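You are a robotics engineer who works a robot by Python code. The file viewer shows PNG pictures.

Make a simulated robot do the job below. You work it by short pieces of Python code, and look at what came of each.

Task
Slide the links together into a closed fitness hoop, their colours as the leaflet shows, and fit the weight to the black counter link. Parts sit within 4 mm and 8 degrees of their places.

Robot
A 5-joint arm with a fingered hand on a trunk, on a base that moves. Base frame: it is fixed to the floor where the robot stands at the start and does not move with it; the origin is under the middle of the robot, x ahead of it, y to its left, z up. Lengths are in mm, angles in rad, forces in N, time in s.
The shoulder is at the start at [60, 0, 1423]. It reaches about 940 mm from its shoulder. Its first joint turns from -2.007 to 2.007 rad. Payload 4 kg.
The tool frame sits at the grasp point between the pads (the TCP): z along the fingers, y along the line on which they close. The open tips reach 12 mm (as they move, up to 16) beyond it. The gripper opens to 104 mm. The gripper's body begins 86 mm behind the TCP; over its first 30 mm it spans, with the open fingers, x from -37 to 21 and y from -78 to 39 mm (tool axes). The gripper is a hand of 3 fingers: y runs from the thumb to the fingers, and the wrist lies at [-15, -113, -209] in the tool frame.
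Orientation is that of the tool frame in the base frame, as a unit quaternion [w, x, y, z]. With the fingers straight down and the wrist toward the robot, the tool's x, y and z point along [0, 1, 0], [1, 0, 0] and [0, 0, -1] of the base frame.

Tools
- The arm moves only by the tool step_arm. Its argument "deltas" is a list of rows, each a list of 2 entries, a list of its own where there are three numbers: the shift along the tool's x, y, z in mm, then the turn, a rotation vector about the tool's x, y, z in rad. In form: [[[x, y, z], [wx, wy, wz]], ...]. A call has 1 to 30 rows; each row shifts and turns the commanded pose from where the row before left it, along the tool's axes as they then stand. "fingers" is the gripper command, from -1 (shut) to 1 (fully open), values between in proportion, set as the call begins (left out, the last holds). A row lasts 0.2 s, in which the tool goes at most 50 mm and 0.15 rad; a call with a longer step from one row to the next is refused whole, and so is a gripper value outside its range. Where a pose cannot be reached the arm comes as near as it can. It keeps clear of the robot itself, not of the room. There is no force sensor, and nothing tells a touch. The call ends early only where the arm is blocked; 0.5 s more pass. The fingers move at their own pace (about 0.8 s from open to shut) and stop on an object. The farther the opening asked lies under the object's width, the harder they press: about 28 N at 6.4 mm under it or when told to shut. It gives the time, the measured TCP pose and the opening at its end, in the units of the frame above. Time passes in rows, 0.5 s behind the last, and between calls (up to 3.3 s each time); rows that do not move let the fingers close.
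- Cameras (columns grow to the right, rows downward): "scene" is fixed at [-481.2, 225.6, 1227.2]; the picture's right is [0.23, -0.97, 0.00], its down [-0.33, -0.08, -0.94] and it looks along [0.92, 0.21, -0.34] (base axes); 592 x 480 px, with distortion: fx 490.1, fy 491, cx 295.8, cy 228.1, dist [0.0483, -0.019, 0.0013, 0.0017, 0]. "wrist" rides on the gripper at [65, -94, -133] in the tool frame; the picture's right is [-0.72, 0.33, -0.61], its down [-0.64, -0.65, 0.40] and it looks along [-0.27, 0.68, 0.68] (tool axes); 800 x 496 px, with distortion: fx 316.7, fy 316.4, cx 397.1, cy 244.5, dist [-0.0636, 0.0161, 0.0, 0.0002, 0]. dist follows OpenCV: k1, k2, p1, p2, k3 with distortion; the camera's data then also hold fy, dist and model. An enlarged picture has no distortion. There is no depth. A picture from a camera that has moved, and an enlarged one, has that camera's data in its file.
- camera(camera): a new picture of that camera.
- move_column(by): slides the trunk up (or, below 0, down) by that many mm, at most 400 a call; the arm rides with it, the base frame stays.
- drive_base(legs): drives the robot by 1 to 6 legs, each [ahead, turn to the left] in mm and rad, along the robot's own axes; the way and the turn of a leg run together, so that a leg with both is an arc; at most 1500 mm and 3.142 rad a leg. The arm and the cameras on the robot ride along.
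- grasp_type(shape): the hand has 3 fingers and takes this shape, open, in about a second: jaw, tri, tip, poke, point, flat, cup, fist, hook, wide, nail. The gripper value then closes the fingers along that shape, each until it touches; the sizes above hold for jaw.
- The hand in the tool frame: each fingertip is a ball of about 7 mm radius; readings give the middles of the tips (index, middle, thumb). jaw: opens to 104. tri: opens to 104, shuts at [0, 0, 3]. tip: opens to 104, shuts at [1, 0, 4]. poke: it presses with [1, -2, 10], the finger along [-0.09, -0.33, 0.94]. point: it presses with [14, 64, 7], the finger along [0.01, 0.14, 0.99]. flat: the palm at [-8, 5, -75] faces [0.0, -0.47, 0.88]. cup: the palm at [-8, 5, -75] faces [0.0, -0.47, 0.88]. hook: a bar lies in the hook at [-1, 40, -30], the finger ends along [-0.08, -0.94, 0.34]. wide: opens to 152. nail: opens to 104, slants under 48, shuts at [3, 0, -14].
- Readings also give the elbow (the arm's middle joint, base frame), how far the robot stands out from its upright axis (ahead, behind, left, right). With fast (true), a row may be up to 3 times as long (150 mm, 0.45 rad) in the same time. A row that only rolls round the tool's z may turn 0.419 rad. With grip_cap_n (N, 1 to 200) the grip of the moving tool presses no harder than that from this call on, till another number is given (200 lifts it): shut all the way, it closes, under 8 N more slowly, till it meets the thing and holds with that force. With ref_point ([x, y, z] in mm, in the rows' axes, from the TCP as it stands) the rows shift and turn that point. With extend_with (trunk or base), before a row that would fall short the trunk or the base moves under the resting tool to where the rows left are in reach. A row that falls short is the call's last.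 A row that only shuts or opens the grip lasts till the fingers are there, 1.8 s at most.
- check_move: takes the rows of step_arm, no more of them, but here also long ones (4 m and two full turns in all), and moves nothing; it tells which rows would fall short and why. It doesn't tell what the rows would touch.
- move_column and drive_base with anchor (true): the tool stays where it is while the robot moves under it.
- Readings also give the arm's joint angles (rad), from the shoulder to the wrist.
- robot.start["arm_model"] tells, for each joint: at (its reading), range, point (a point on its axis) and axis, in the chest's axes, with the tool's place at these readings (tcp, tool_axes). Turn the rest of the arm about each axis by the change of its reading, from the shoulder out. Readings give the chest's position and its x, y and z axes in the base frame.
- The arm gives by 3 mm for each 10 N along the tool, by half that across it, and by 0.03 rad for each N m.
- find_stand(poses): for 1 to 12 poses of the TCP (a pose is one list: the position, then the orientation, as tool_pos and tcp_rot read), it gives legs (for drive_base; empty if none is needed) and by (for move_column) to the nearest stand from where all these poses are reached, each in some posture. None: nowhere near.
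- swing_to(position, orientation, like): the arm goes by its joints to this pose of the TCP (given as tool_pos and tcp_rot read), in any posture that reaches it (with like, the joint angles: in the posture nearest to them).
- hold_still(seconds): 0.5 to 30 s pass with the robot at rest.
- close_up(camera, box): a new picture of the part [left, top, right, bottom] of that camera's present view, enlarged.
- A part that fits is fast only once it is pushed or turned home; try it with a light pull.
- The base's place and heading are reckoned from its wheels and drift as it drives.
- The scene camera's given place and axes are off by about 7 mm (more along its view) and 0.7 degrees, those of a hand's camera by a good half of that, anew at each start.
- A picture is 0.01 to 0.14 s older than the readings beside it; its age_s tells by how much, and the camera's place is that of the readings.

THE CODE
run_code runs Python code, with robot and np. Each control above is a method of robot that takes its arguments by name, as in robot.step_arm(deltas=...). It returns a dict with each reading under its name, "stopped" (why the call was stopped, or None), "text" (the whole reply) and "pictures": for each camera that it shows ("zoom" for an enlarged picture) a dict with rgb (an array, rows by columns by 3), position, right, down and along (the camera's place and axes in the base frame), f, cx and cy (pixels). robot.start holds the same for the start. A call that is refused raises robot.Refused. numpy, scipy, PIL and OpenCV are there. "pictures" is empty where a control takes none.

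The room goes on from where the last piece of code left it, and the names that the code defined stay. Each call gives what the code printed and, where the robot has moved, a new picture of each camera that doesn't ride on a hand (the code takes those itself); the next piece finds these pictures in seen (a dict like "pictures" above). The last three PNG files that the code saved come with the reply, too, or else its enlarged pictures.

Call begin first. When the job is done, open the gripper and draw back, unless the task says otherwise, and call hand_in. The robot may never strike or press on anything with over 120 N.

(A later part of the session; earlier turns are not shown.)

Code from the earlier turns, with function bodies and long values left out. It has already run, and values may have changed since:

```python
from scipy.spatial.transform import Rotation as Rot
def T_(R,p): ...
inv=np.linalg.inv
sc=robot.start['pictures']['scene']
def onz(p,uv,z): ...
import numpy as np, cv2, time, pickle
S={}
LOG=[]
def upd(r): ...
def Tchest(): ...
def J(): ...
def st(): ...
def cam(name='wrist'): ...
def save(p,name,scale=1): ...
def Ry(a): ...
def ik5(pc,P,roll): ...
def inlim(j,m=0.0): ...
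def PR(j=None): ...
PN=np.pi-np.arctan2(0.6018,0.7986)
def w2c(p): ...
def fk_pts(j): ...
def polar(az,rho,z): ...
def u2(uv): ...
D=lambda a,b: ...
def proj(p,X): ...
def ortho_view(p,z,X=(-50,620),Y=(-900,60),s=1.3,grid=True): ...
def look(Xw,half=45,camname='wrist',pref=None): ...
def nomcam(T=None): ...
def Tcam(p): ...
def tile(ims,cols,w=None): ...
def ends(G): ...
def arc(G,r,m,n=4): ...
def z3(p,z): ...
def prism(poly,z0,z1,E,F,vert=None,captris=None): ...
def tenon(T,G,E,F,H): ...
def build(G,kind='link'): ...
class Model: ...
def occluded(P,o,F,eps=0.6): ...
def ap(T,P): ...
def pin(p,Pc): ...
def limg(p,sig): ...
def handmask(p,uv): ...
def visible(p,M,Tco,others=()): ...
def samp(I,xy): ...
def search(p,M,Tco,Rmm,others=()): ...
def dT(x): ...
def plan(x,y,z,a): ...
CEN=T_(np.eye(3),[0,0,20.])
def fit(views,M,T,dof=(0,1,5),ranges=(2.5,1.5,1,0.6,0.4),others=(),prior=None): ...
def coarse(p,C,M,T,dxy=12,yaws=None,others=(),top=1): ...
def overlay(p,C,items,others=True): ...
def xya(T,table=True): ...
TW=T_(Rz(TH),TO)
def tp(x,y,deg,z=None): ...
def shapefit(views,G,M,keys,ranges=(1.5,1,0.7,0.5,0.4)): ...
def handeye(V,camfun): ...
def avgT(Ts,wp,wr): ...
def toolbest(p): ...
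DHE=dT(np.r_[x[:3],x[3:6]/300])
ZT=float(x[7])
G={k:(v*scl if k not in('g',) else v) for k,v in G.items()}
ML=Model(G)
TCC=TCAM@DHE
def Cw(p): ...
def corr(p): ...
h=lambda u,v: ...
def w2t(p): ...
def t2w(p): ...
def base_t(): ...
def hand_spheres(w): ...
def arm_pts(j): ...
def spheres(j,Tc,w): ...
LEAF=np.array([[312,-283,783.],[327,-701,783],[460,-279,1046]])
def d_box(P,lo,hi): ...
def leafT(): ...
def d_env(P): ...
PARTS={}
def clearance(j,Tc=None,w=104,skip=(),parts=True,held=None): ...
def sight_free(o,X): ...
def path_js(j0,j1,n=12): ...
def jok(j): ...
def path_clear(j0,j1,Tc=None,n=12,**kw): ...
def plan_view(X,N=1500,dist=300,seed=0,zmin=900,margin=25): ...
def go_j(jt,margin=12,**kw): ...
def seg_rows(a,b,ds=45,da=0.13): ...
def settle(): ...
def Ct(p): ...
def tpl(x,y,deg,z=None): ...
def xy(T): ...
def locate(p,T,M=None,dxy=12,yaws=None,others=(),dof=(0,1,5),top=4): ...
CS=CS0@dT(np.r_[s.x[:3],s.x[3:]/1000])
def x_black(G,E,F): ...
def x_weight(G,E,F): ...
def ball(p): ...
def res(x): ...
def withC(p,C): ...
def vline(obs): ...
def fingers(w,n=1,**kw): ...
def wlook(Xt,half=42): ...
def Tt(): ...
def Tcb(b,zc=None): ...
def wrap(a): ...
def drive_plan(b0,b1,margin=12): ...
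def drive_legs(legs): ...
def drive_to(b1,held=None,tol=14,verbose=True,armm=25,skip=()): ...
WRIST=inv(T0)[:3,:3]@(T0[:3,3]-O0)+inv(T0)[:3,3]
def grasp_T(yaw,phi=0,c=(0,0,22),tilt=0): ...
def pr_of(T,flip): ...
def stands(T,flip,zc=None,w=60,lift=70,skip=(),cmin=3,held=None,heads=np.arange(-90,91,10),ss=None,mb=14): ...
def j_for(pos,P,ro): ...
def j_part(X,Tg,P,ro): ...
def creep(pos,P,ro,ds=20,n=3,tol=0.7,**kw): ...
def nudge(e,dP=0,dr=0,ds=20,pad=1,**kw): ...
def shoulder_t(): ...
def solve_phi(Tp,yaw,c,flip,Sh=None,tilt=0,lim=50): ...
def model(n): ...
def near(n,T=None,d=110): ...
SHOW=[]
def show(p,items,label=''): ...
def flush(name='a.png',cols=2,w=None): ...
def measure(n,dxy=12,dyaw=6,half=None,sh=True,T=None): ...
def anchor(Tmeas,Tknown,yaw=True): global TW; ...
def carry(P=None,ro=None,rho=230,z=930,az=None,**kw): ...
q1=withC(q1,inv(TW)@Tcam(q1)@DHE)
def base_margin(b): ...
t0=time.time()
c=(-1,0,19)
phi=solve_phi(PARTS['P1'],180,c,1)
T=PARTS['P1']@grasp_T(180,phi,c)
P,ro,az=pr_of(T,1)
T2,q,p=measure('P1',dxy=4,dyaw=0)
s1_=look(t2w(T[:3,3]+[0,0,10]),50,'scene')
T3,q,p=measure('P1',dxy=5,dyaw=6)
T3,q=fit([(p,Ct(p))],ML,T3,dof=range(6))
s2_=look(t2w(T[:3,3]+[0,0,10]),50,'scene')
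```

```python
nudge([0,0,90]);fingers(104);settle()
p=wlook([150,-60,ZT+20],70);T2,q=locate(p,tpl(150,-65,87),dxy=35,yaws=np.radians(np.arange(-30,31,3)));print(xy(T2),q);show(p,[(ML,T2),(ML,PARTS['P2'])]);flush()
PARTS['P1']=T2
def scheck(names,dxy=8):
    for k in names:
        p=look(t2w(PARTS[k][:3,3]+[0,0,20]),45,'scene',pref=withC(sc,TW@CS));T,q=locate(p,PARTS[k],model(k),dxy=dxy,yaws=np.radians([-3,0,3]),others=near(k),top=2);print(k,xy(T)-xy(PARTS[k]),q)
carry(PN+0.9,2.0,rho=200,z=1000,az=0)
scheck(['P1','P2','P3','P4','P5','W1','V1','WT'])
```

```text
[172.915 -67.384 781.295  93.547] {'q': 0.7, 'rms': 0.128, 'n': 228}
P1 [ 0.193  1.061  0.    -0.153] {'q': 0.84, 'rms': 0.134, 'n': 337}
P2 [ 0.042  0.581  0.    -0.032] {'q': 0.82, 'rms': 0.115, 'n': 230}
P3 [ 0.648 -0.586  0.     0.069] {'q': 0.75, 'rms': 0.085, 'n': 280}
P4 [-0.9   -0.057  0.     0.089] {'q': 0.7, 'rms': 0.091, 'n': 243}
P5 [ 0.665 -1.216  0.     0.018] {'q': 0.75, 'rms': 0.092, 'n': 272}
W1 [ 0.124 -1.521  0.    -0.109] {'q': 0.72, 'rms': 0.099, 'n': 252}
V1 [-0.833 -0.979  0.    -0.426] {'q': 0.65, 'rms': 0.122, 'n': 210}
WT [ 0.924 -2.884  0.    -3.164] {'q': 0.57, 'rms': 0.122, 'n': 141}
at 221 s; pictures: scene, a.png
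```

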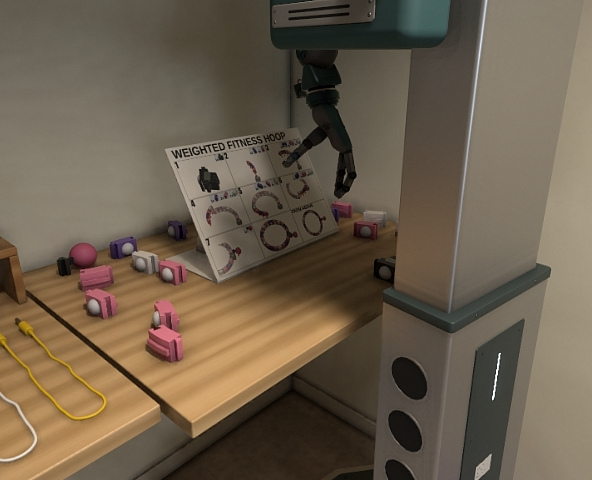

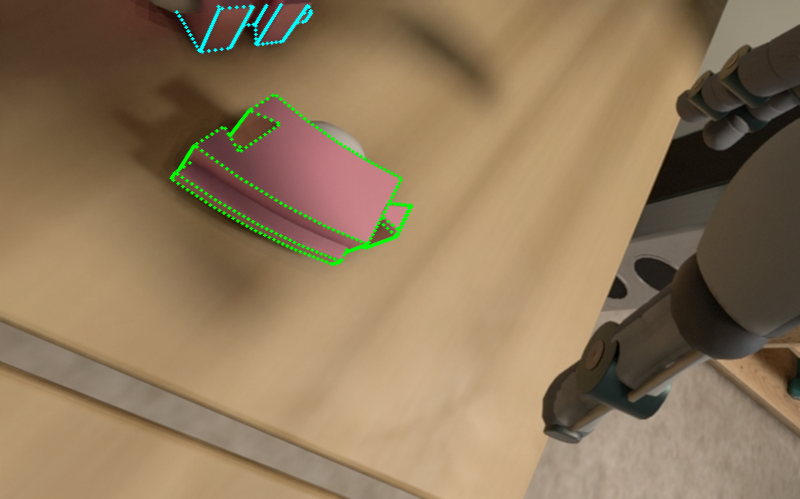

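```python
c=(-1,0,18.5);phi=solve_phi(PARTS['P1'],180,c,1);T=PARTS['P1']@grasp_T(180,phi,c);P,ro,az=pr_of(T,1);print(phi,P,ro,az)
print(clearance(j_for(T[:3,3],P,ro),w=58,skip=('P1','table')))
fingers(58)
go_j(j_for(T[:3,3]+[0,0,60],P,ro));settle()
T2,q,p=measure('P1');print(xy(T2),xy(PARTS['P1']),q);assert q['q']>0.5
PARTS['P1']=T2;phi=solve_phi(PARTS['P1'],180,c,1);T=PARTS['P1']@grasp_T(180,phi,c);P,ro,az=pr_of(T,1)
print(creep(T[:3,3]+[0,0,35],P,ro,n=1));print(creep(T[:3,3],P,ro,ds=12,n=2))
T2,q,p=measure('P1',dxy=4,dyaw=0);print(xy(T2),q,'tool in link',(inv(T2)@Tt())[:3,3],(inv(PARTS['P1'])@T)[:3,3])
s1_=look(t2w(T[:3,3]+[0,0,10]),50,'scene')
if q['q']>0.4:
    fingers(0,grip_cap_n=15);settle();print(S['grip_width'],S['fingertips'])
    T3,q,p=measure('P1',dxy=5,dyaw=6);T3,q=fit([(p,Ct(p))],ML,T3,dof=range(6));print(xy(T3),T3[:3,2],q)
    print(ap(inv(T3)@Tt(),np.array(S['fingertips'])))
s2_=look(t2w(T[:3,3]+[0,0,10]),50,'scene')
SHOW.pop(0);flush();save(np.hstack([s1_['rgb'][:470],s2_['rgb'][:470]]),'b.png',1.3)
```

```text
-31.762348119579766 3.9658929919848127 2.3422226387509135 1.0230354005440327
(3.644218073617351, 'P2')
[172.131 -66.717 781.295  93.71 ] [172.915 -67.384 781.295  93.547] {'q': 0.83, 'rms': 0.133, 'n': 367}
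[ 1.272 -0.21   0.216]
[ 0.401 -0.333  0.555]
[172.899 -65.3   781.295  93.294] {'q': 0.85, 'rms': 0.117, 'n': 213} tool in link [-1.994 -1.625 20.061] [-1.    -2.847 20.616]
35.7 [[6.5, 23.2, 4.1], [-11.0, 24.3, 3.0], [-0.1, -25.8, 4.1]]
[172.808 -62.351 782.13   94.302] [-0.006  0.002  1.   ] {'q': 0.82, 'rms': 0.093, 'n': 173}
[[-27.683  -4.624  12.194]
 [-28.719   9.661  22.37 ]
 [ 21.343   0.505  16.039]]
at 233 s; pictures: scene, a.png, b.png
```

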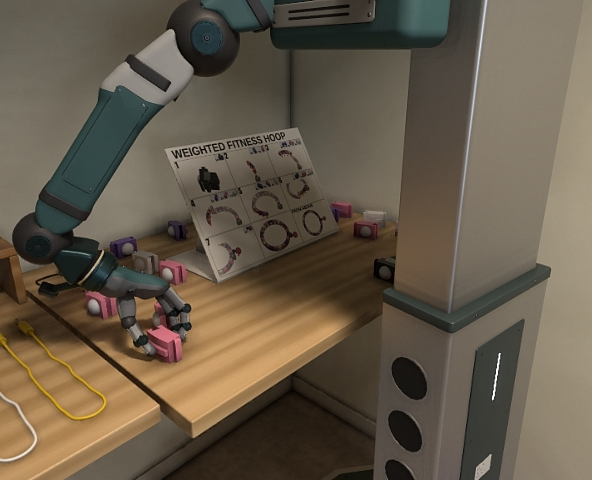

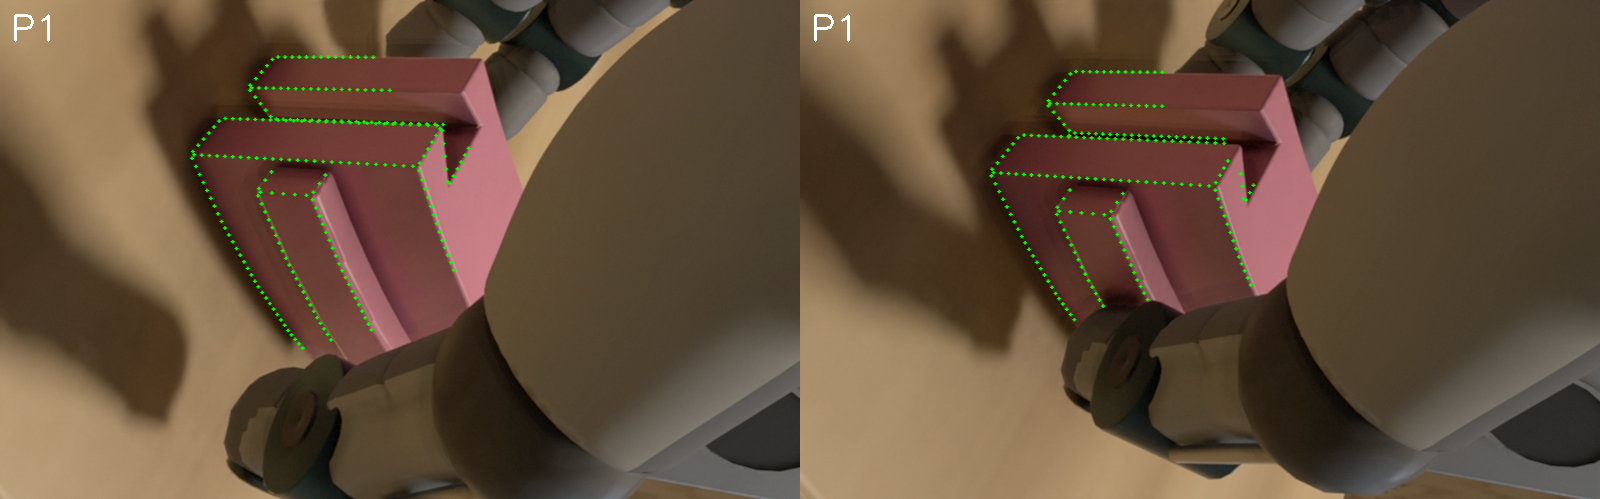

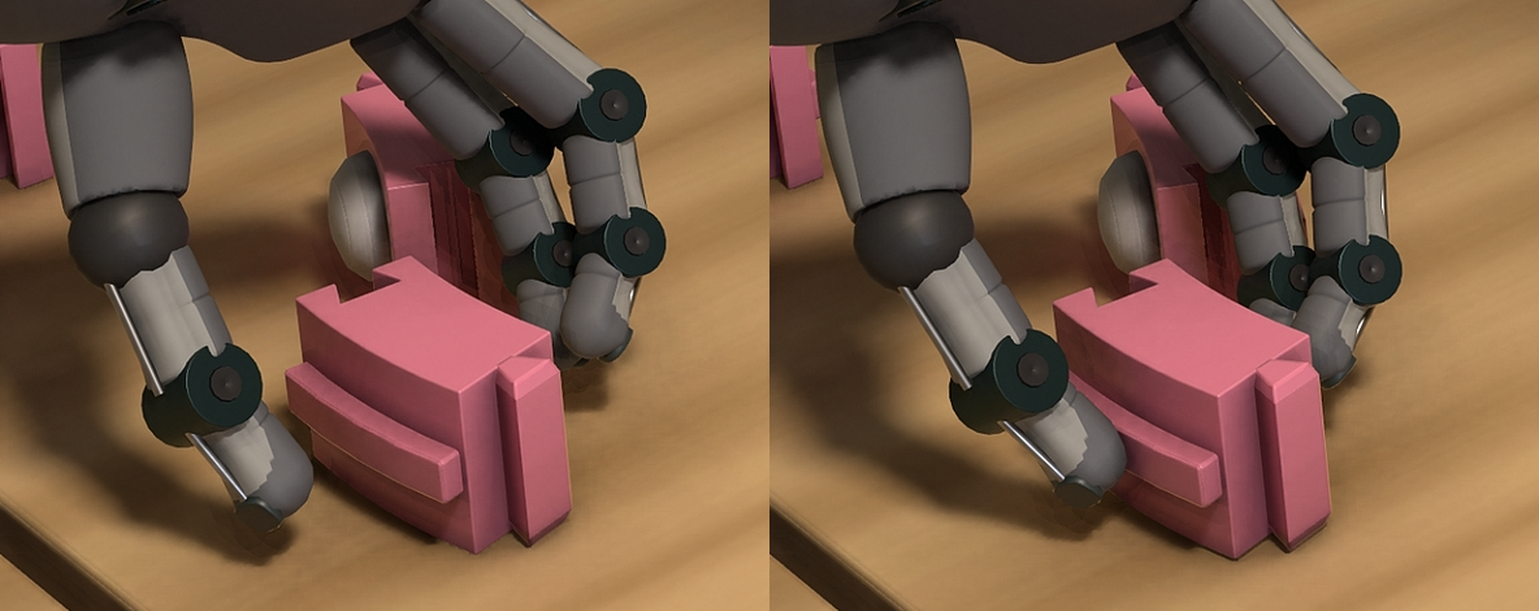

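```python
def inhand(n,Tcl,sh=False,others=(),ranges=(2.5,1.5,1,.6,.4),half=40):
    """pose of the held part in the camera's frame"""
    C=Tt()@TCC;p=wlook((C@Tcl)[:3,3]+[0,0,18],half)
    T,q=fit([(p,np.eye(4))],model(n),Tcl,dof=range(6),ranges=ranges,others=others)
    if sh: show(p,[(model(n),Ct(p)@T)],n+' held')
    return T,q,p
def d6(A,B):
    D=inv(A@CEN)@B@CEN;return np.r_[D[:3,3],np.degrees(Rot.from_matrix(D[:3,:3]).as_rotvec())]
Tcl0=inv(Ct(p))@T3
nudge([0,0,55],ds=15)
Tcl,q,p=inhand('P1',Tcl0,True);print(d6(Tcl0,Tcl),q)
nudge([-60,-100,0],ds=45)
Tcl2,q,p=inhand('P1',Tcl);print(d6(Tcl,Tcl2),q,S['grip_width'])
# small-step response, measured against P2 with the wrist camera
nudge([40,50,0])
prev=None
for e in [(0,0,0),(1,0,0),(1,0,0),(0.5,0,0),(-1,0,0),(-1,0,0),(0,1,0),(0,1,0),(0,-1,0),(0,-.5,0),(0,0,-1),(0,0,-1),(0,0,1),(0,0,0)]:
    nudge(e);p=wlook(PARTS['P2'][:3,3]+[0,0,20],40)
    T2,q=fit([(p,Ct(p))],ML,PARTS['P2'],dof=(0,1,2,5));X=(inv(T2)@Ct(p)@Tcl2);X=(PARTS['P2']@X)[:3,3];R_=Tt()[:3,3]
    if prev is not None: print(e,'seen',X-prev[0],'read',R_-prev[1],q['q'],PR())
    prev=(X,R_)
show(p,[(ML,T2)]);flush()
```

```text
[ 0.616 -0.194  0.628  0.721  0.354 -0.858] {'q': 0.75, 'rms': 0.108, 'n': 155}
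[ 0.016  0.025 -0.103  0.043 -0.024 -0.197] {'q': 0.73, 'rms': 0.098, 'n': 151} 35.5
(1, 0, 0) seen [ 1.248  0.235 -0.329] read [ 1.466  0.089 -0.209] 0.87 (np.float64(3.963), np.float64(2.34))
(1, 0, 0) seen [ 0.974 -0.262  0.587] read [ 0.295  0.658 -0.092] 0.85 (np.float64(3.9619999999999997), np.float64(2.342))
(0.5, 0, 0) seen [ 0.687 -0.452 -0.201] read [ 0.423 -1.471  0.696] 0.86 (np.float64(3.9639999999999995), np.float64(2.34))
(-1, 0, 0) seen [-1.156  0.098 -0.269] read [-0.891  0.007 -1.085] 0.86 (np.float64(3.964), np.float64(2.342))
(-1, 0, 0) seen [-0.633 -0.385  1.126] read [0.264 0.294 1.537] 0.86 (np.float64(3.963), np.float64(2.342))
(0, 1, 0) seen [-0.334  0.949  0.452] read [-1.462  1.344  0.853] 0.88 (np.float64(3.963), np.float64(2.346))
(0, 1, 0) seen [ 0.105  1.696 -0.233] read [1.144 1.409 0.128] 0.88 (np.float64(3.9639999999999995), np.float64(2.347))
(0, -1, 0) seen [-0.044 -1.067 -0.229] read [-1.154 -1.237 -0.673] 0.87 (np.float64(3.9639999999999995), np.float64(2.346))
(0, -0.5, 0) seen [-0.19  -1.201 -0.32 ] read [ 0.976 -1.936 -0.472] 0.87 (np.float64(3.963), np.float64(2.344))
(0, 0, -1) seen [ 0.646  0.727 -1.266] read [ 0.1    1.456 -0.325] 0.86 (np.float64(3.963), np.float64(2.344))
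(0, 0, -1) seen [ 0.037 -0.278 -0.294] read [-0.274 -0.504 -0.503] 0.87 (np.float64(3.9639999999999995), np.float64(2.344))
(0, 0, 1) seen [-0.788 -0.183  0.754] read [-1.354  0.127  0.135] 0.86 (np.float64(3.964), np.float64(2.346))
(0, 0, 0) seen [0.374 0.289 0.289] read [0.446 0.452 0.12 ] 0.87 (np.float64(3.9619999999999997), np.float64(2.344))
at 245 s; pictures: scene, a.png
```

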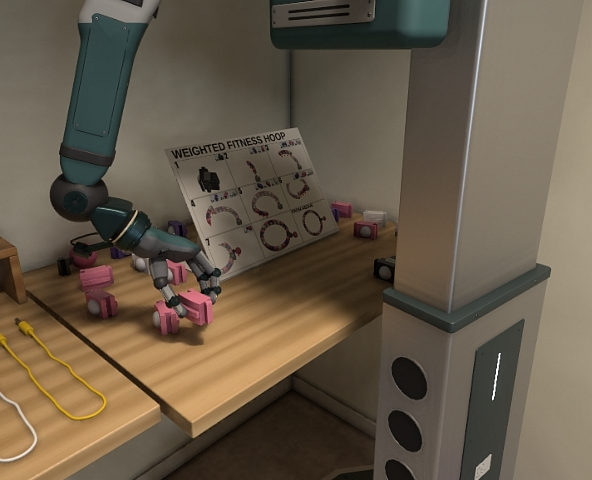

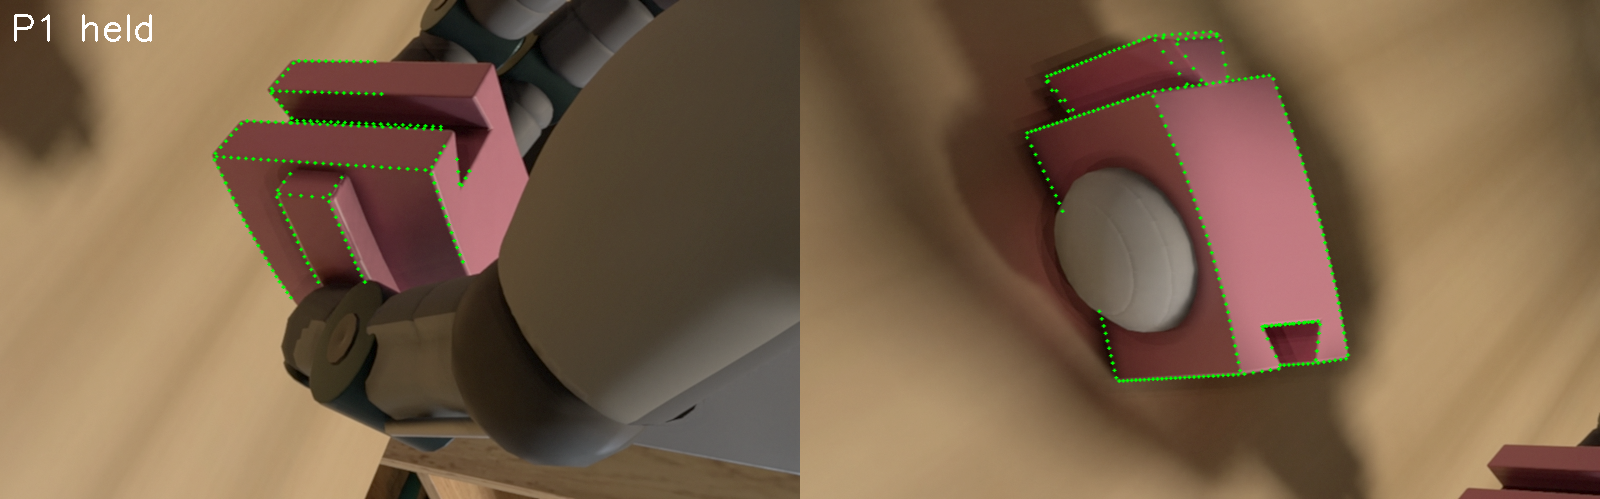

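```python
lib=r'''
GC={180:(-1,0,18.5),0:(-1,0,18.5),90:(0,4,24),-90:(0,4,24)}
GW={180:54,0:54,90:76,-90:76}
def hoop(k,H=None):
    H=HOOP if H is None else H
    return plan(H[0],H[1],ZT,np.radians(H[2]+18*k))@plan(G['Rm'],0,0,0)
def all_stands(T,w,skip,lift=60,cmin=2,zcs=None,fast=False,**kw):
    out=[]
    for zc in (zcs or (1423,1250)):
        for flip in (0,1):
            ss=stands(T,flip,zc=zc,w=w,skip=skip,lift=lift,cmin=cmin,heads=np.arange(-80,81,20 if fast else 10),ss=np.arange(70,690,40 if fast else 15),**kw)
            for s_ in ss: s_['zc']=zc
            out+=ss
        if out: break
    return out
PHIS=np.arange(-35,36,5)
def feas(Tp,yaws,skip,**kw):
    F={}
    for yaw in yaws:
        F[yaw]=[int(phi) for phi in PHIS if all_stands(Tp@grasp_T(yaw,phi,GC[yaw]),GW[yaw],skip,fast=True,**kw)]
    return F
def rng_(l):
    if not l: return '-'
    out=[];a=b=l[0]
    for v in l[1:]+[999]:
        if v!=b+5: out.append('%d..%d'%(a,b));a=v
        b=v
    return ','.join(out)
'''
open('lib9.py','w').write(lib); exec(lib)
import warnings;warnings.filterwarnings('ignore')
t0=time.time();HELD=('P1',Tcl2)
PARTS.pop('P1')
for n in PARTS:
    if n in('WT','K'): continue
    F=feas(PARTS[n],(180,0,90,-90),(n,));print(n,xy(PARTS[n])[[0,1,3]].round(),{k:rng_(v) for k,v in F.items()},round(time.time()-t0))
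```

```text
P2 [ 242. -113. -109.] {180: '-35..-10', 0: '-35..-10,30..35', 90: '-35..35', -90: '-35..-10,10..35'} 1
P3 [373. -59. -82.] {180: '30..35', 0: '20..35', 90: '-35..30', -90: '-35..-10,10..10'} 2
P5 [ 395. -225.  -82.] {180: '-', 0: '-', 90: '-', -90: '-'} 3
P4 [ 487. -101.  163.] {180: '-25..35', 0: '-15..-10,10..25', 90: '-', -90: '-35..-35'} 3
W1 [ 485. -214.  -79.] {180: '-', 0: '15..35', 90: '-35..-5', -90: '-35..-15'} 3
V1 [ 602. -227.    0.] {180: '-', 0: '-35..-5', 90: '-', -90: '35..35'} 4
V2 [ 613. -382.  -99.] {180: '-', 0: '-', 90: '-', -90: '-'} 4
P6 [ 596. -481. -111.] {180: '-', 0: '-', 90: '-', -90: '-'} 4
V3 [ 622. -592.   22.] {180: '-', 0: '-', 90: '-', -90: '-'} 4
V4 [ 600. -692. -108.] {180: '-', 0: '-', 90: '-', -90: '-'} 4
P7 [ 603. -778.  128.] {180: '-', 0: '-', 90: '-', -90: '-'} 4
P8 [ 508. -773.   26.] {180: '-', 0: '-', 90: '-', -90: '-'} 4
V5 [ 405. -752.  -84.] {180: '-', 0: '-', 90: '-', -90: '-'} 5
P9 [ 410. -814.  100.] {180: '-', 0: '-', 90: '-', -90: '-'} 5
W2 [ 292. -809.  119.] {180: '-10..25', 0: '-', 90: '-', -90: '-'} 5
P10 [ 251. -719.  -67.] {180: '10..30', 0: '-5..35', 90: '-', -90: '-'} 5
W3 [ 175. -790.   92.] {180: '5..35', 0: '-', 90: '-', -90: '-35..-25'} 5
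W4 [  84. -734.  -86.] {180: '-', 0: '0..35', 90: '-35..-25', -90: '-'} 6
at 245 s; pictures: none, as the robot has not moved
```

```python
HOOP=(191,-140,-108);keep=dict(PARTS);PARTS.clear();t0=time.time()
for k in range(0,20):
    PARTS.clear()
    if k: PARTS['prev']=hoop(k-1)
    F=feas(hoop(k),(180,0),(),lift=50,cmin=-3);print(k,xy(hoop(k))[[0,1,3]].round(),{k:rng_(v) for k,v in F.items()},round(time.time()-t0))
PARTS.clear();PARTS.update(keep)
```

```text
0 [ 141. -295. -108.] {180: '-35..-35,25..35', 0: '-35..-10,20..35'} 0
1 [ 191. -303.  -90.] {180: '10..35', 0: '5..35'} 0
2 [ 241. -295.  -72.] {180: '10..25', 0: '-5..35'} 1
3 [ 287. -272.  -54.] {180: '-10..-10', 0: '10..35'} 1
4 [ 323. -236.  -36.] {180: '-', 0: '-25..5'} 1
5 [ 346. -190.  -18.] {180: '15..35', 0: '-35..35'} 2
6 [ 354. -140.    0.] {180: '-30..-10,10..30', 0: '-35..30'} 2
7 [346. -90.  18.] {180: '-35..-10,10..30', 0: '-35..20'} 3
8 [323. -44.  36.] {180: '-35..-10,10..15', 0: '-35..10'} 3
9 [287.  -8.  54.] {180: '-35..-10', 0: '-35..0'} 3
10 [241.  15.  72.] {180: '-35..-10,30..35', 0: '-35..-5'} 3
11 [191.  23.  90.] {180: '-35..-10,10..35', 0: '-35..-15,15..35'} 3
12 [141.  15. 108.] {180: '-35..-25,-5..35', 0: '-35..-20,10..35'} 4
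13 [ 95.  -8. 126.] {180: '-30..35', 0: '-30..-10,10..35'} 4
14 [ 59. -44. 144.] {180: '-35..35', 0: '-35..-10,10..35'} 5
15 [ 36. -90. 162.] {180: '-35..35', 0: '-35..-10,10..35'} 5
16 [  28. -140.  180.] {180: '-35..35', 0: '-35..-10,10..35'} 6
17 [  36. -190. -162.] {180: '-35..30', 0: '-35..-10,10..35'} 7
18 [  59. -236. -144.] {180: '-35..10', 0: '-35..-10,10..35'} 7
19 [  95. -272. -126.] {180: '-35..-5', 0: '-35..-10,10..35'} 7
at 245 s; pictures: none, as the robot has not moved
```

```python
def best_pick(n,yaws=(180,0,90,-90),tilts=(0,),phis=PHIS,zcs=(1470,1400,1330,1260,1190),skip=(),ws=None):
    out=[]
    for yaw in yaws:
        b=[]
        for tilt in tilts:
            for phi in phis:
                for zc in zcs:
                    ss=all_stands(PARTS[n]@grasp_T(yaw,phi,GC[yaw],tilt),(ws or GW)[yaw],(n,)+skip,fast=True,cmin=-40,zcs=(zc,))
                    for s_ in ss: b.append((round(s_['cl'][0],1),s_['cl'][1],yaw,int(phi),tilt,zc,s_['flip'],tuple(int(v) for v in s_['b']),int(s_['s'])))
        if b: out.append(max(b))
    return sorted(out,reverse=True)
for n in ['P5','V2','P6','V3','V4','P7','P8','V5','P9']:
    print(n);[print('   ',x) for x in best_pick(n)]
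```

```text
P5
    (0.7, 'W1', -90, -10, 0, 1470, 1, (25, -196, 0), 430)
    (-0.3, 'W1', 90, 5, 0, 1470, 0, (8, -331, 0), 230)
    (-0.8, 'leaf', 0, 15, 0, 1470, 0, (35, 296, 0), 470)
    (-26.3, 'leaf', 180, 35, 0, 1190, 1, (32, 123, 0), 630)
V2
    (0.2, 'back', 90, -30, 0, 1260, 0, (-7, 150, 0), 630)
P6
    (-31.3, 'strut', 90, -20, 0, 1190, 0, (15, 65, 0), 630)
V3
    (-34.5, 'leaf', -90, 15, 0, 1190, 0, (41, -32, 0), 630)
V4
    (-27.1, 'leaf', 90, -15, 0, 1330, 0, (41, -310, 0), 510)
P7
    (-25.0, 'leaf', 180, 15, 0, 1260, 0, (-61, -374, -40), 590)
P8
    (-20.7, 'leaf', -90, 15, 0, 1470, 0, (2, -364, 0), 470)
V5
    (-6.0, 'P9', 0, 30, 0, 1470, 0, (-31, -331, -20), 390)
    (-19.9, 'leaf', 90, -30, 0, 1400, 0, (-177, -377, -80), 510)
P9
    (-1.3, 'V5', 180, 35, 0, 1470, 0, (-117, -357, -60), 470)
at 245 s; pictures: none, as the robot has not moved
```

```python
def hand_spheres(w):
    h=w/2+7
    S_=[(-8,-48,-108,27),(-6,8,-92,25),(-8,-22,-105,27),(-12,-66,-146,41),(-15,-113,-209,39),(68,-98,-140,22),(45,-95,-160,18),(-14,-90,-178,37)]
    for x in (6,-11):
        S_+=[(x,h,3,7.5),(x,h*0.9+9,-13,10),(x,h*0.75+17,-26,9),(x,h*0.6+24,-42,10.5),(x,h*0.3+26,-60,10),(x,26,-76,12)]
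    S_+=[(0,-h-1,2,7.5),(0,-h*0.9-11,-14,10.5),(0,-h*0.7-24,-30,10),(0,-h*0.45-38,-48,12),(0,-h*0.2-42,-72,17)]
    return np.array(S_,float)
def spheres(j,Tc,w):
    Sh,El,Wr,T=arm_pts(j);hs=hand_spheres(w)
    P=np.vstack([ap(T,hs[:,:3])]+[Wr+(El-Wr)*t for t in np.linspace(.1,1,10)]+[El+(Sh-El)*t for t in (.2,.4,.6)])
    return ap(Tc,P),np.r_[hs[:,3],[38,40,41,42,43,44,46,48,52,58],[56]*3]
pz=robot.close_up(camera='scene',box=[20,60,350,350])['pictures']['zoom'];pz=withC(pz,CS)
im=cv2.resize(pz['rgb'],None,fx=2,fy=2,interpolation=cv2.INTER_CUBIC)
P_,r_=spheres(J(),inv(TW)@Tchest(),36)
for u,X,r in zip(proj(pz,P_),P_,r_): cv2.circle(im,(int(u[0]*2),int(u[1]*2)),int(2*pz['f']*r/((X-CS[:3,3])@CS[:3,2])),(0,255,0),1)
Lq=np.vstack([LEAF,LEAF[1]+LEAF[2]-LEAF[0]])
for u in proj(pz,Lq): cv2.drawMarker(im,(int(u[0]*2),int(u[1]*2)),(255,0,0),cv2.MARKER_CROSS,14,1)
save(im,'a.png')
pS=withC(sc,CS)
print('TR from scene at z=1046',onz(pS,[(297,127.5),(166,149)],1046),'strut foot',onz(pS,[(196.5,246.5)],784),'plate back left',onz(pS,[(166,258)],784))
```

```text
TR from scene at z=1046 [[ 467.537 -684.887 1046.   ]
 [ 451.861 -271.675 1046.   ]] strut foot [[ 512.207 -369.107  784.   ]] plate back left [[ 504.464 -277.678  784.   ]]
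at 245 s; pictures: a.png
```

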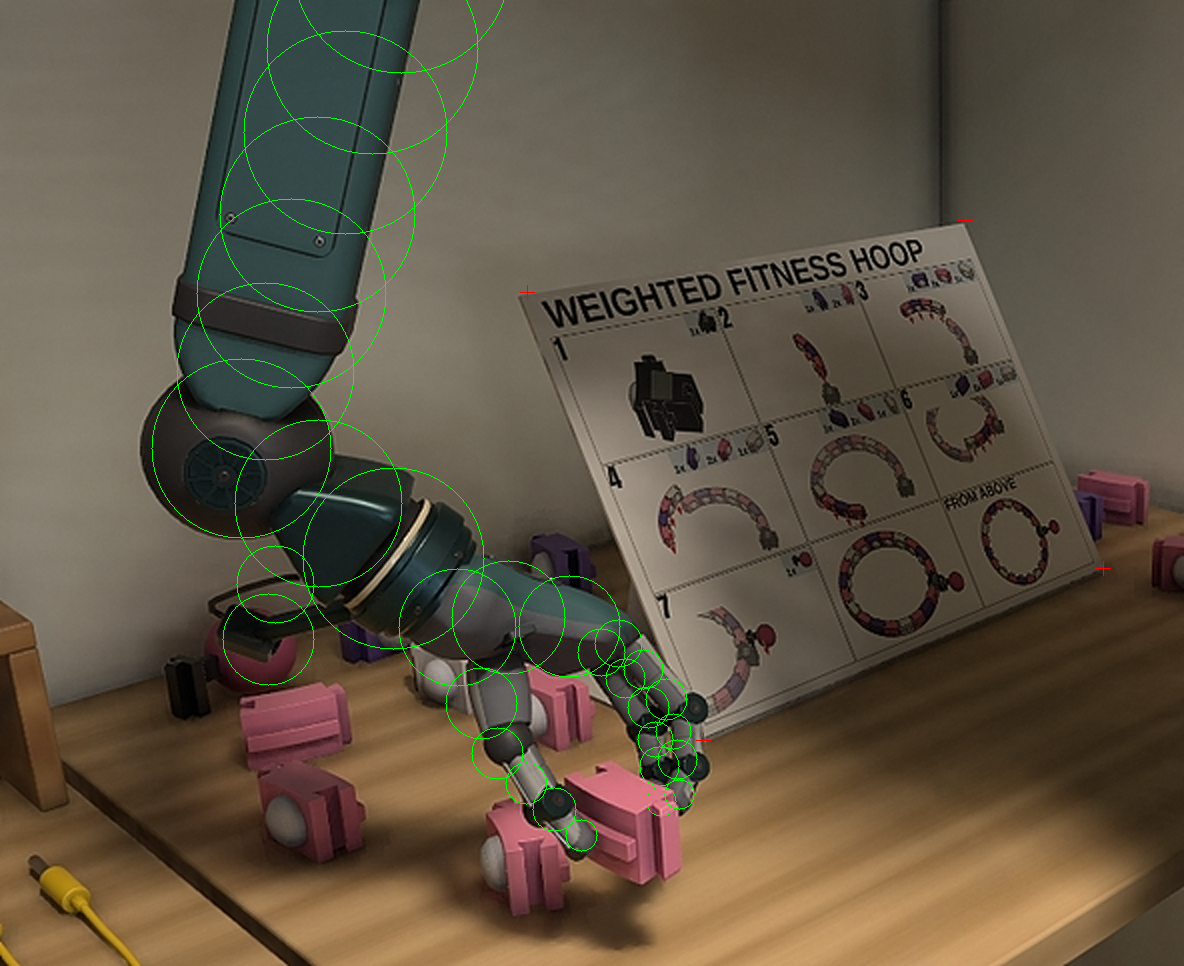

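```python
LEAF=np.array([[312,-281,783.],[327,-699,783],[459,-276,1044]])
def d_env(P):
    T,la,lb=leafT();Q=ap(inv(T),P)
    Ts=plan(505,-279,ZT,np.radians(2.05))@T_(Ry(np.radians(-31)),[0,0,0]);Q2=ap(inv(Ts),P);Q3=ap(inv(plan(312,-281,ZT,np.radians(2.05))),P)
    return dict(table=d_box(P,[15,-880,ZT-30],[700,1500,ZT]),back=678-P[:,0],right=P[:,1]+875,leaf=d_box(Q,[0,0,-2],[la,lb,3]),plate=d_box(Q3,[0,-418,0],[195,0,3]),
        strut=d_box(Q2,[-4,-335,0],[4,-85,200]),shelf=d_box(P,[500,15,ZT],[700,900,960]),mic=d_box(P,[520,50,ZT],[700,900,1350]),cab=d_box(P,[-1800,-900,0],[-810,-500,1250]))
print(leafT()[0][:3,2])
print((grasp_T(180,0,(0,0,20),15)@np.array([[0,25,3,1],[0,-25,3,1.]]).T).T,(grasp_T(180,0,(0,0,20),15)@np.r_[WRIST,1]))
t0=time.time()
for n in ['P5','V2','P6','V3','V4','P7','P8','V5','P9']:
    print(n);[print('   ',x) for x in best_pick(n,tilts=(0,8,15),zcs=(1470,1330,1190))]
print(time.time()-t0)
```

```text
[-0.871 -0.031  0.491]
[[-24.226  -1.3    13.819   1.   ]
 [ 24.07   -1.3    26.76    1.   ]] [ 54.603  13.61  254.658   1.   ]
P5
    (4.5, 'W1', -90, 5, 8, 1470, 1, (42, -291, 0), 390)
    (-0.5, 'W1', 90, 5, 0, 1470, 0, (8, -331, 0), 230)
    (-2.6, 'leaf', 0, 15, 0, 1470, 0, (35, 296, 0), 470)
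    (-8.7, 'leaf', 180, 25, 15, 1330, 1, (29, 91, 0), 550)
V2
    (-2.8, 'back', 90, -15, 0, 1470, 0, (34, -106, 0), 470)
    (-14.7, 'leaf', 0, 35, 15, 1190, 0, (31, 191, 0), 630)
    (-28.4, 'back', -90, -10, 15, 1190, 1, (20, -91, 0), 670)
P6
    (9.6, 'leaf', 90, -5, 8, 1330, 0, (20, -196, 0), 510)
    (-9.4, 'back', -90, -5, 15, 1190, 1, (19, -153, 0), 670)
V3
    (5.7, 'leaf', -90, 15, 15, 1330, 0, (20, -184, 0), 590)
    (1.7, 'back', 0, -30, 15, 1470, 0, (36, -344, 0), 470)
V4
    (5.7, 'back', 90, -10, 8, 1330, 0, (16, -336, 0), 550)
P7
    (18.4, 'leaf', 180, 5, 15, 1330, 0, (40, -366, 0), 590)
P8
    (14.3, 'leaf', -90, 10, 15, 1330, 0, (-17, -339, -20), 550)
    (4.8, 'leaf', 90, 10, 15, 1190, 1, (31, -333, 0), 670)
V5
    (1.1, 'P9', 180, 25, 15, 1190, 1, (-6, -370, 0), 630)
    (-1.2, 'leaf', 90, -20, 15, 1330, 0, (-145, -373, -80), 550)
    (-4.9, 'P9', 0, 35, 0, 1470, 0, (-64, -349, -20), 390)
P9
    (14.1, 'V5', -90, -25, 15, 1190, 0, (-219, -371, -80), 630)
    (-2.9, 'right', 180, 10, 8, 1330, 0, (42, -248, 0), 550)
    (-21.8, 'right', 0, 20, 15, 1190, 1, (-29, -367, -20), 670)
10.784323930740356
at 245 s; pictures: none, as the robot has not moved
```

```python
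lib=r'''
HS={}
def stand_cost(s_,b0=None,cw=1.0):
    b0=base_t() if b0 is None else b0;b=s_['b'];j=s_['j']
    d=np.hypot(*(b[:2]-b0[:2]))+2*abs(b[2]-b0[2])
    return (d*0.02+max(0,40-base_margin(b))*0.35+abs(b[2])*0.03+max(0,abs(j[0])-1.1)*14+max(0,260-s_['s'])*0.05+max(0,0.9-j[3])*20+max(0,j[3]-2.35)*40
            +max(0,abs(j[5])-1.7)*30+cw*max(0,18-s_['cl'][0])*1.5+abs(s_['zc']-S['chest position'][2])*0.02+max(0,b[1]-150)*0.02+max(0,-300-b[0])*0.03)
ZCS=(1460,1400,1330,1260,1190)
def best_stand(T,w,skip,cmin=0,b0=None,lift=60,zcs=ZCS,fast=False,cw=1.0):
    out=[]
    for zc in zcs: out+=all_stands(T,w,skip,lift=lift,cmin=cmin,zcs=(zc,),fast=fast)
    for s_ in out: s_['cost']=stand_cost(s_,b0,cw)
    return min(out,key=lambda s_:s_['cost']) if out else None
def held_T(): return TCC@HS['Tcl'] if HS else None
def tuck(P=None,ro=None):
    """hand near the body, clear of everything, for driving"""
    P0,r0=PR();P=P0 if P is None else P;ro=r0 if ro is None else ro
    zc=S['chest position'][2];err=None
    for z,rho in ((900,170),(900,200),(900,240),(890,280),(880,320),(880,360)) if P<np.pi else ((900,110),(900,150),(890,200),(880,260)):
        j=ik5([60+rho,0,z-zc],P,ro)
        if jok(j) and j[3]<2.5 and abs(j[5])<1.93 and clearance(j,w=S['grip_width'],held=held_T())[0]>15:
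            try: go_j(j,held=held_T());return
            except RuntimeError as e: err=e
    raise RuntimeError('no tuck %s'%err)
def column(zc):
    d=zc-S['chest position'][2]
    if abs(d)>8:
        r=upd(robot.move_column(by=float(d)))
        if r['stopped']: raise RuntimeError(r['stopped'])
def go_stand(s_,P=None,ro=None):
    b=s_['b'];d=b-base_t();zc=S['chest position'][2]
    if np.hypot(*d[:2])>3 or abs(d[2])>1.5:
        if s_['zc']>zc+8: column(s_['zc'])
        elif zc<1390: column(1400)
        tuck(P,ro);drive_to(b,held=held_T(),armm=15)
    dz=S['chest position'][2]-s_['zc']
    if dz>8:
        # lower the trunk in steps, raising the hand as much
        while dz>8:
            stp=min(dz,80);P0,r0=PR();pt=Tt()[:3,3];done=False
            for extra in (0,40,80,120,160,200):
                v=pt[:2]-shoulder_t()[:2];v=v/np.linalg.norm(v)*extra
                j=j_for([pt[0]+v[0],pt[1]+v[1],max(pt[2],890+stp)],P0,r0)
                if jok(j) and j[3]<2.5 and clearance(j,Tcb(base_t(),S['chest position'][2]-stp),w=S['grip_width'],held=held_T())[0]>15:
                    try: go_j(j,held=held_T());done=True;break
                    except RuntimeError: pass
            if not done: raise RuntimeError('cannot lower the trunk')
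            column(S['chest position'][2]-stp);dz=S['chest position'][2]-s_['zc']
    elif dz<-8: column(s_['zc'])
def pick(n,yaw,phi,tilt=0,c=None,w=None,s_=None,cap=15,lift=60,cmin=0,go=True,hover=55,sh=True,flip=None,qmin=0.35):
    c=GC[yaw] if c is None else c;w=w or GW[yaw]
    if go:
        s_=s_ or best_stand(PARTS[n]@grasp_T(yaw,phi,c,tilt),w,(n,),cmin=cmin);flip=s_['flip']
        print('pick',n,'stand',s_['b'].round(),'zc',s_['zc'],'flip',flip,'s',s_['s'],'clear',s_['cl'])
        fingers(w);go_stand(s_,s_['P'],s_['ro'])
    else: fingers(w)
    def pose():
        ph=solve_phi(PARTS[n],yaw,c,flip,tilt=tilt);T=PARTS[n]@grasp_T(yaw,ph,c,tilt);P,ro,az=pr_of(T,flip)
        return ph,T,P,float(np.clip(ro,-2.97,2.97))
    ph,T,P,ro=pose()
    go_j(j_for(T[:3,3]+[0,0,hover],P,ro),margin=8);settle()
    T2,q,p=measure(n,sh=False);e=xy(T2)-xy(PARTS[n]);e[3]=wrap(e[3]);print(' seen off by',e[[0,1,3]].round(1),q['q'])
    if q['q']<qmin: show(p,[(model(n),T2)],n+' ?');raise RuntimeError('part not found')
    anchor(T2,PARTS[n],yaw=abs(e[3])<1.0);PARTS[n]=T2=tpl(*xy(inv(TW)@Cw(p)@inv(Ct(p))@PARTS[n])[[0,1,3]]) if False else PARTS[n]
    if abs(e[3])>=1.0: PARTS[n]=PARTS[n]@plan(0,0,0,np.radians(e[3]))
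    ph,T,P,ro=pose()
    cl=min(clearance(j_for(T[:3,3]+[0,0,dz],P,ro),w=w,skip=(n,'table')) for dz in (0,15,30));print(' phi %.1f'%ph,'clear',cl)
    if cl[0]<cmin-3: raise RuntimeError('too near')
    creep(T[:3,3]+[0,0,33],P,ro,n=1)
    T2,q,p=measure(n,dxy=4,dyaw=0,sh=False)
    if q['q']<qmin*0.8: show(p,[(model(n),T2)],n+' ?');raise RuntimeError('part not found')
    T2,q=fit([(p,Ct(p))],model(n),T2,dof=(0,1,2,5),ranges=(1,.6,.4),others=near(n));d=T2[:3,3]-PARTS[n][:3,3];d[2]=np.clip(d[2],-1.5,1.5)
    creep(T[:3,3]+d,P,ro,ds=12,n=2,tol=1.2)
    T2,q,p=measure(n,dxy=4,dyaw=0,sh=False)
    if q['q']<qmin*0.8: show(p,[(model(n),T2)],n+' ?');raise RuntimeError('part not between the fingers')
    fingers(0,grip_cap_n=cap)
    T3,q,p=measure(n,dxy=5,dyaw=6,sh=False,T=T2);T3,q=fit([(p,Ct(p))],model(n),T3,dof=range(6))
    print(' closed',S['grip_width'],'moved',d6(T2,T3).round(1),q['q'])
    if S['grip_width']<20: raise RuntimeError('empty grip')
    Tcl=inv(Ct(p))@T3;HS.update(n=n,Tcl=Tcl,w=w,last=PARTS.pop(n))
    nudge([0,0,lift],ds=15)
    Tcl2,q,p=inhand(n,Tcl,sh);HS['Tcl']=Tcl2;print(' lifted',S['grip_width'],'slip',d6(Tcl,Tcl2).round(1),q['q'])
    if q['q']<0.3: raise RuntimeError('lost sight of the held part')
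def refit(sh=False):
    Tcl,q,p=inhand(HS['n'],HS['Tcl'],sh);d=d6(HS['Tcl'],Tcl)
    if q['q']<0.3: show(p,[(model(HS['n']),Ct(p)@Tcl)],'held ?');raise RuntimeError('held part not seen')
    HS['Tcl']=Tcl;return d,q
def upright(flip):
    return pr_of(inv(held_T()),flip)[:2]
def isflip(): return int(PR()[0]>np.pi)
def hold_pose(X,flip):
    P,ro=upright(flip);ro=float(np.clip(ro,-2.99,2.99));j=j_part(X,inv(held_T()),P,ro);return j,P,ro,inv(TW)@Tchest()@arm_pts(j)[3]
def release(w=None,lift=55,sh=True):
    n=HS['n'];T=Tt()@held_T();T=tpl(*xy(T)[[0,1,3]]);w=w or HS['w']
    fingers(w);PARTS[n]=T;HS.clear()
    nudge([0,0,lift],ds=15)
    T2,q,p=measure(n,dxy=5,dyaw=6,sh=sh);print(' released',n,xy(T2)[[0,1,3]].round(1),'shift',(xy(T2)-xy(T))[[0,1,3]].round(1),q['q'])
    if q['q']<0.35: raise RuntimeError('released part not seen')
    PARTS[n]=T2;return T2
def put(X,flip=None,w=None,sh=True):
    flip=isflip() if flip is None else flip
    j,P,ro,T=hold_pose([X[0],X[1],ZT+50],flip);go_j(j,held=held_T(),margin=8);settle();refit()
    j,P,ro,T=hold_pose([X[0],X[1],ZT+6],flip);creep(T[:3,3],P,ro,n=2,ds=15,tol=1)
    nudge([0,0,ZT-1.0-(Tt()@held_T())[2,3]],ds=4)
    return release(w,sh=sh)
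def place(Tp,s_=None,cmin=0,sh=True):
    s_=s_ or best_stand(Tp@inv(held_T()),HS['w'],(),cmin=cmin)
    print('place stand',s_['b'].round(),'zc',s_['zc'],'flip',s_['flip'],'s',s_['s'],'clear',s_['cl'])
    go_stand(s_,s_['P'],s_['ro']);return put(Tp[:2,3],s_['flip'],sh=sh)
'''
lib=lib.replace(";PARTS[n]=T2=tpl(*xy(inv(TW)@Cw(p)@inv(Ct(p))@PARTS[n])[[0,1,3]]) if False else PARTS[n]","")
open('lib10.py','w').write(lib); exec(lib)
HS.update(n='P1',Tcl=Tcl2,w=54)
put((150,-140));flush()
```

```text
released P1 [ 150.3 -141.6   91.4] shift [-1.1 -1.1  0.7] 0.82
at 251 s; pictures: scene, a.png
```

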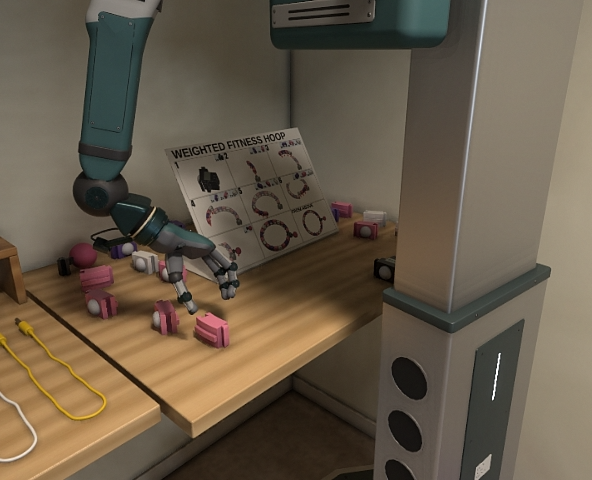

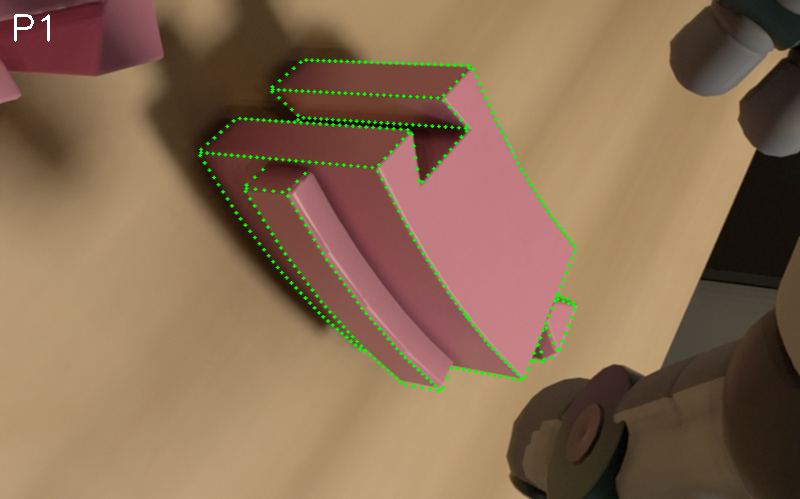

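```python
fingers(104)
def top_view(X,half,s=4,dist=330):
    v=plan_view(X,margin=40,N=2500,dist=dist);go_j(v[0],margin=25);settle()
    p=wlook([X[0],X[1],ZT],half*1.15);q=withC(p,Cw(p))
    im=ortho_view(q,ZT,X=(X[0]-half,X[0]+half),Y=(X[1]-half,X[1]+half),s=s,grid=False);im=(255*(im/255.)**.75).astype(np.uint8)
    for x in range(int(np.ceil((X[0]-half)/20))*20,X[0]+half,20):
        for y in range(int(np.ceil((X[1]-half)/20))*20,X[1]+half,20):
            cv2.drawMarker(im,(int((X[1]+half-y)*s),int((X[0]+half-x)*s)),(0,255,255),cv2.MARKER_CROSS,5,1)
            if x==int(np.ceil((X[0]-half)/20))*20+20: cv2.putText(im,str(y),(int((X[1]+half-y)*s)-10,int(2*half*s)-5),0,.4,(255,255,255),1)
        cv2.putText(im,str(x),(2,int((X[0]+half-x)*s)+4),0,.4,(255,255,255),1)
    ang=np.linspace(0,2*np.pi,400)
    for R_ in (G['Rm']-13,G['Rm']+13):
        for a_ in ang: cv2.circle(im,(int((X[1]+half-HOOP[1]-R_*np.sin(a_))*s),int((X[0]+half-HOOP[0]-R_*np.cos(a_))*s)),1,(255,0,0),-1)
    return im
ims=[top_view(X,65) for X in ((310,-270),(50,-140),(160,20))]
save(np.hstack(ims),'a.png')
go_j(j_for([-60,60,1000],PN+0.45,0.5),margin=30);settle();q1=cam();save(q1,'b.png',1.3);q1=withC(q1,inv(TW)@Tcam(q1)@DHE)
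```

```text
Traceback (most recent call last):
  File "code43", line 17, in <module>
    go_j(j_for([-60,60,1000],PN+0.45,0.5),margin=30);settle();q1=cam();save(q1,'b.png',1.3);q1=withC(q1,inv(TW)@Tcam(q1)@DHE)
    ~~~~^^^^^^^^^^^^^^^^^^^^^^^^^^^^^^^^^^^^^^^^^^^^
RuntimeError: no clear path
at 263 s; pictures: scene, a.png
```

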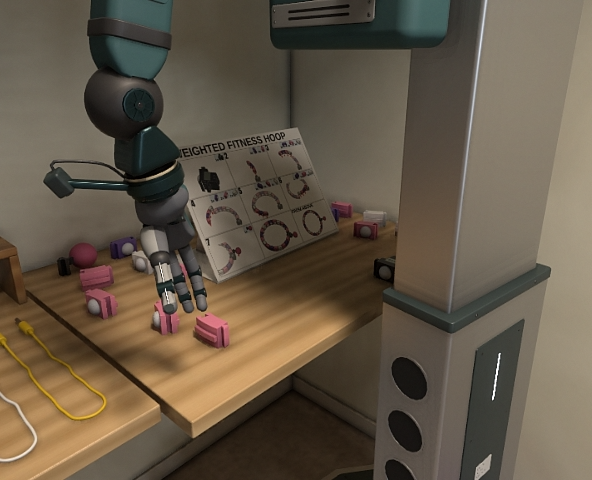

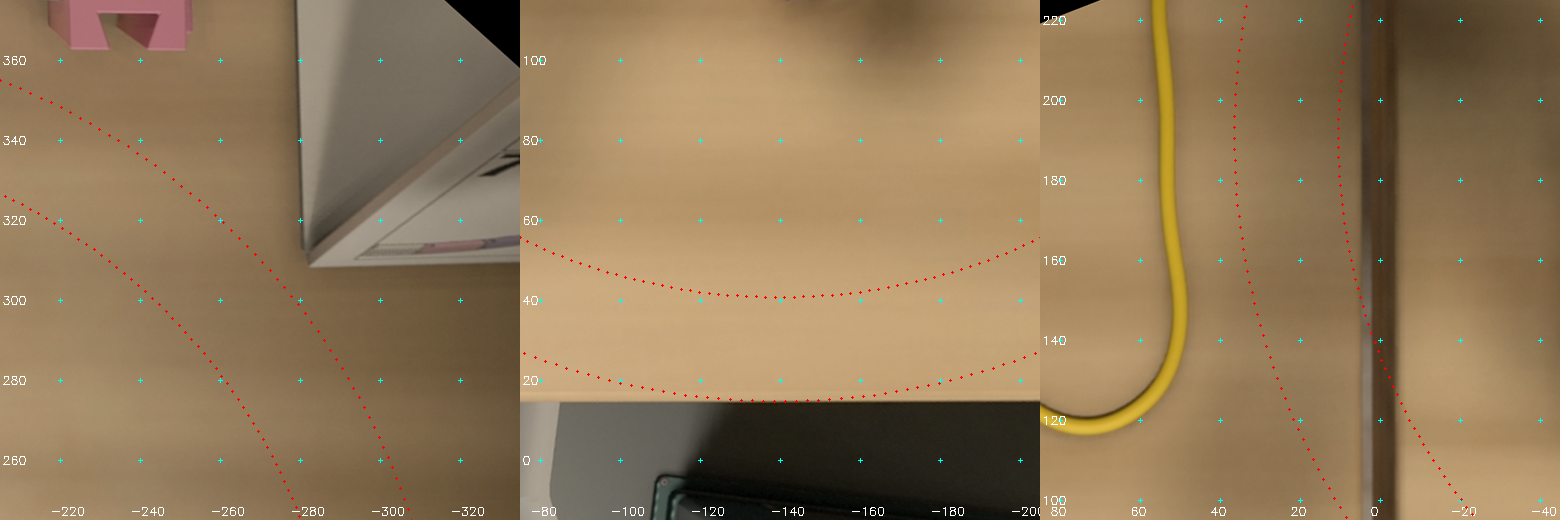

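```python
HOOP=(189,-135,-108);LEAF[0]=[310,-281,783]
go_j(j_for([40,60,1000],PN+0.5,0.0),margin=30);settle();q1=cam();save(q1,'b.png',1.3);q1=withC(q1,inv(TW)@Tcam(q1)@DHE)
cK=(8.5,0,18.5)
for yaw in (180,0):
  for phi in (15,20,25,30,35):
    a_=best_stand(PARTS['K']@grasp_T(yaw,phi,cK),76,('K',),fast=True);b_=best_stand(hoop(0)@grasp_T(yaw,phi,cK),76,('K',),fast=True)
    print(yaw,phi,[(x['b'].round(),x['flip'],round(x['cost']),x['cl']) if x else None for x in (a_,b_)])
```

```text
180 15 [(array([ -44., -276.,  -20.]), 1, 4, (94.30036950880489, 'W4')), None]
180 20 [(array([ -49., -347.,    0.]), 1, 3, (93.60305948467753, 'W4')), None]
180 25 [(array([ -78., -325.,    0.]), 1, 2, (92.8252807925903, 'W4')), (array([ 22., 141.,   0.]), 1, 20, (78.8760692295653, 'P1'))]
180 30 [(array([ -87., -340.,    0.]), 1, 2, (91.98795396588619, 'W4')), (array([16., 48.,  0.]), 1, 14, (79.39259512295749, 'P1'))]
180 35 [(array([-117., -322.,    0.]), 1, 3, (91.11594736085377, 'W4')), (array([12., -4.,  0.]), 1, 11, (79.90450089578721, 'P1'))]
0 15 [(array([-139., -161.,  -20.]), 0, 7, (101.03518526925825, 'W4')), None]
0 20 [(array([-184., -190.,    0.]), 0, 6, (101.162213365399, 'W4')), (array([ -1., 104.,   0.]), 0, 16, (68.93669352294751, 'P1'))]
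0 25 [(array([-221., -200.,    0.]), 0, 6, (101.29004403089323, 'W4')), (array([-35., 126., -20.]), 0, 12, (67.05611381424725, 'P1'))]
0 30 [(array([-255., -210.,    0.]), 0, 6, (101.41770439719085, 'W4')), (array([-70., 127., -20.]), 0, 12, (65.11258695139819, 'P1'))]
0 35 [(array([-284., -220.,    0.]), 0, 6, (101.5442228918206, 'W4')), (array([-101.,  126.,  -20.]), 0, 12, (63.14102463404633, 'P1'))]
at 267 s; pictures: scene, b.png
```

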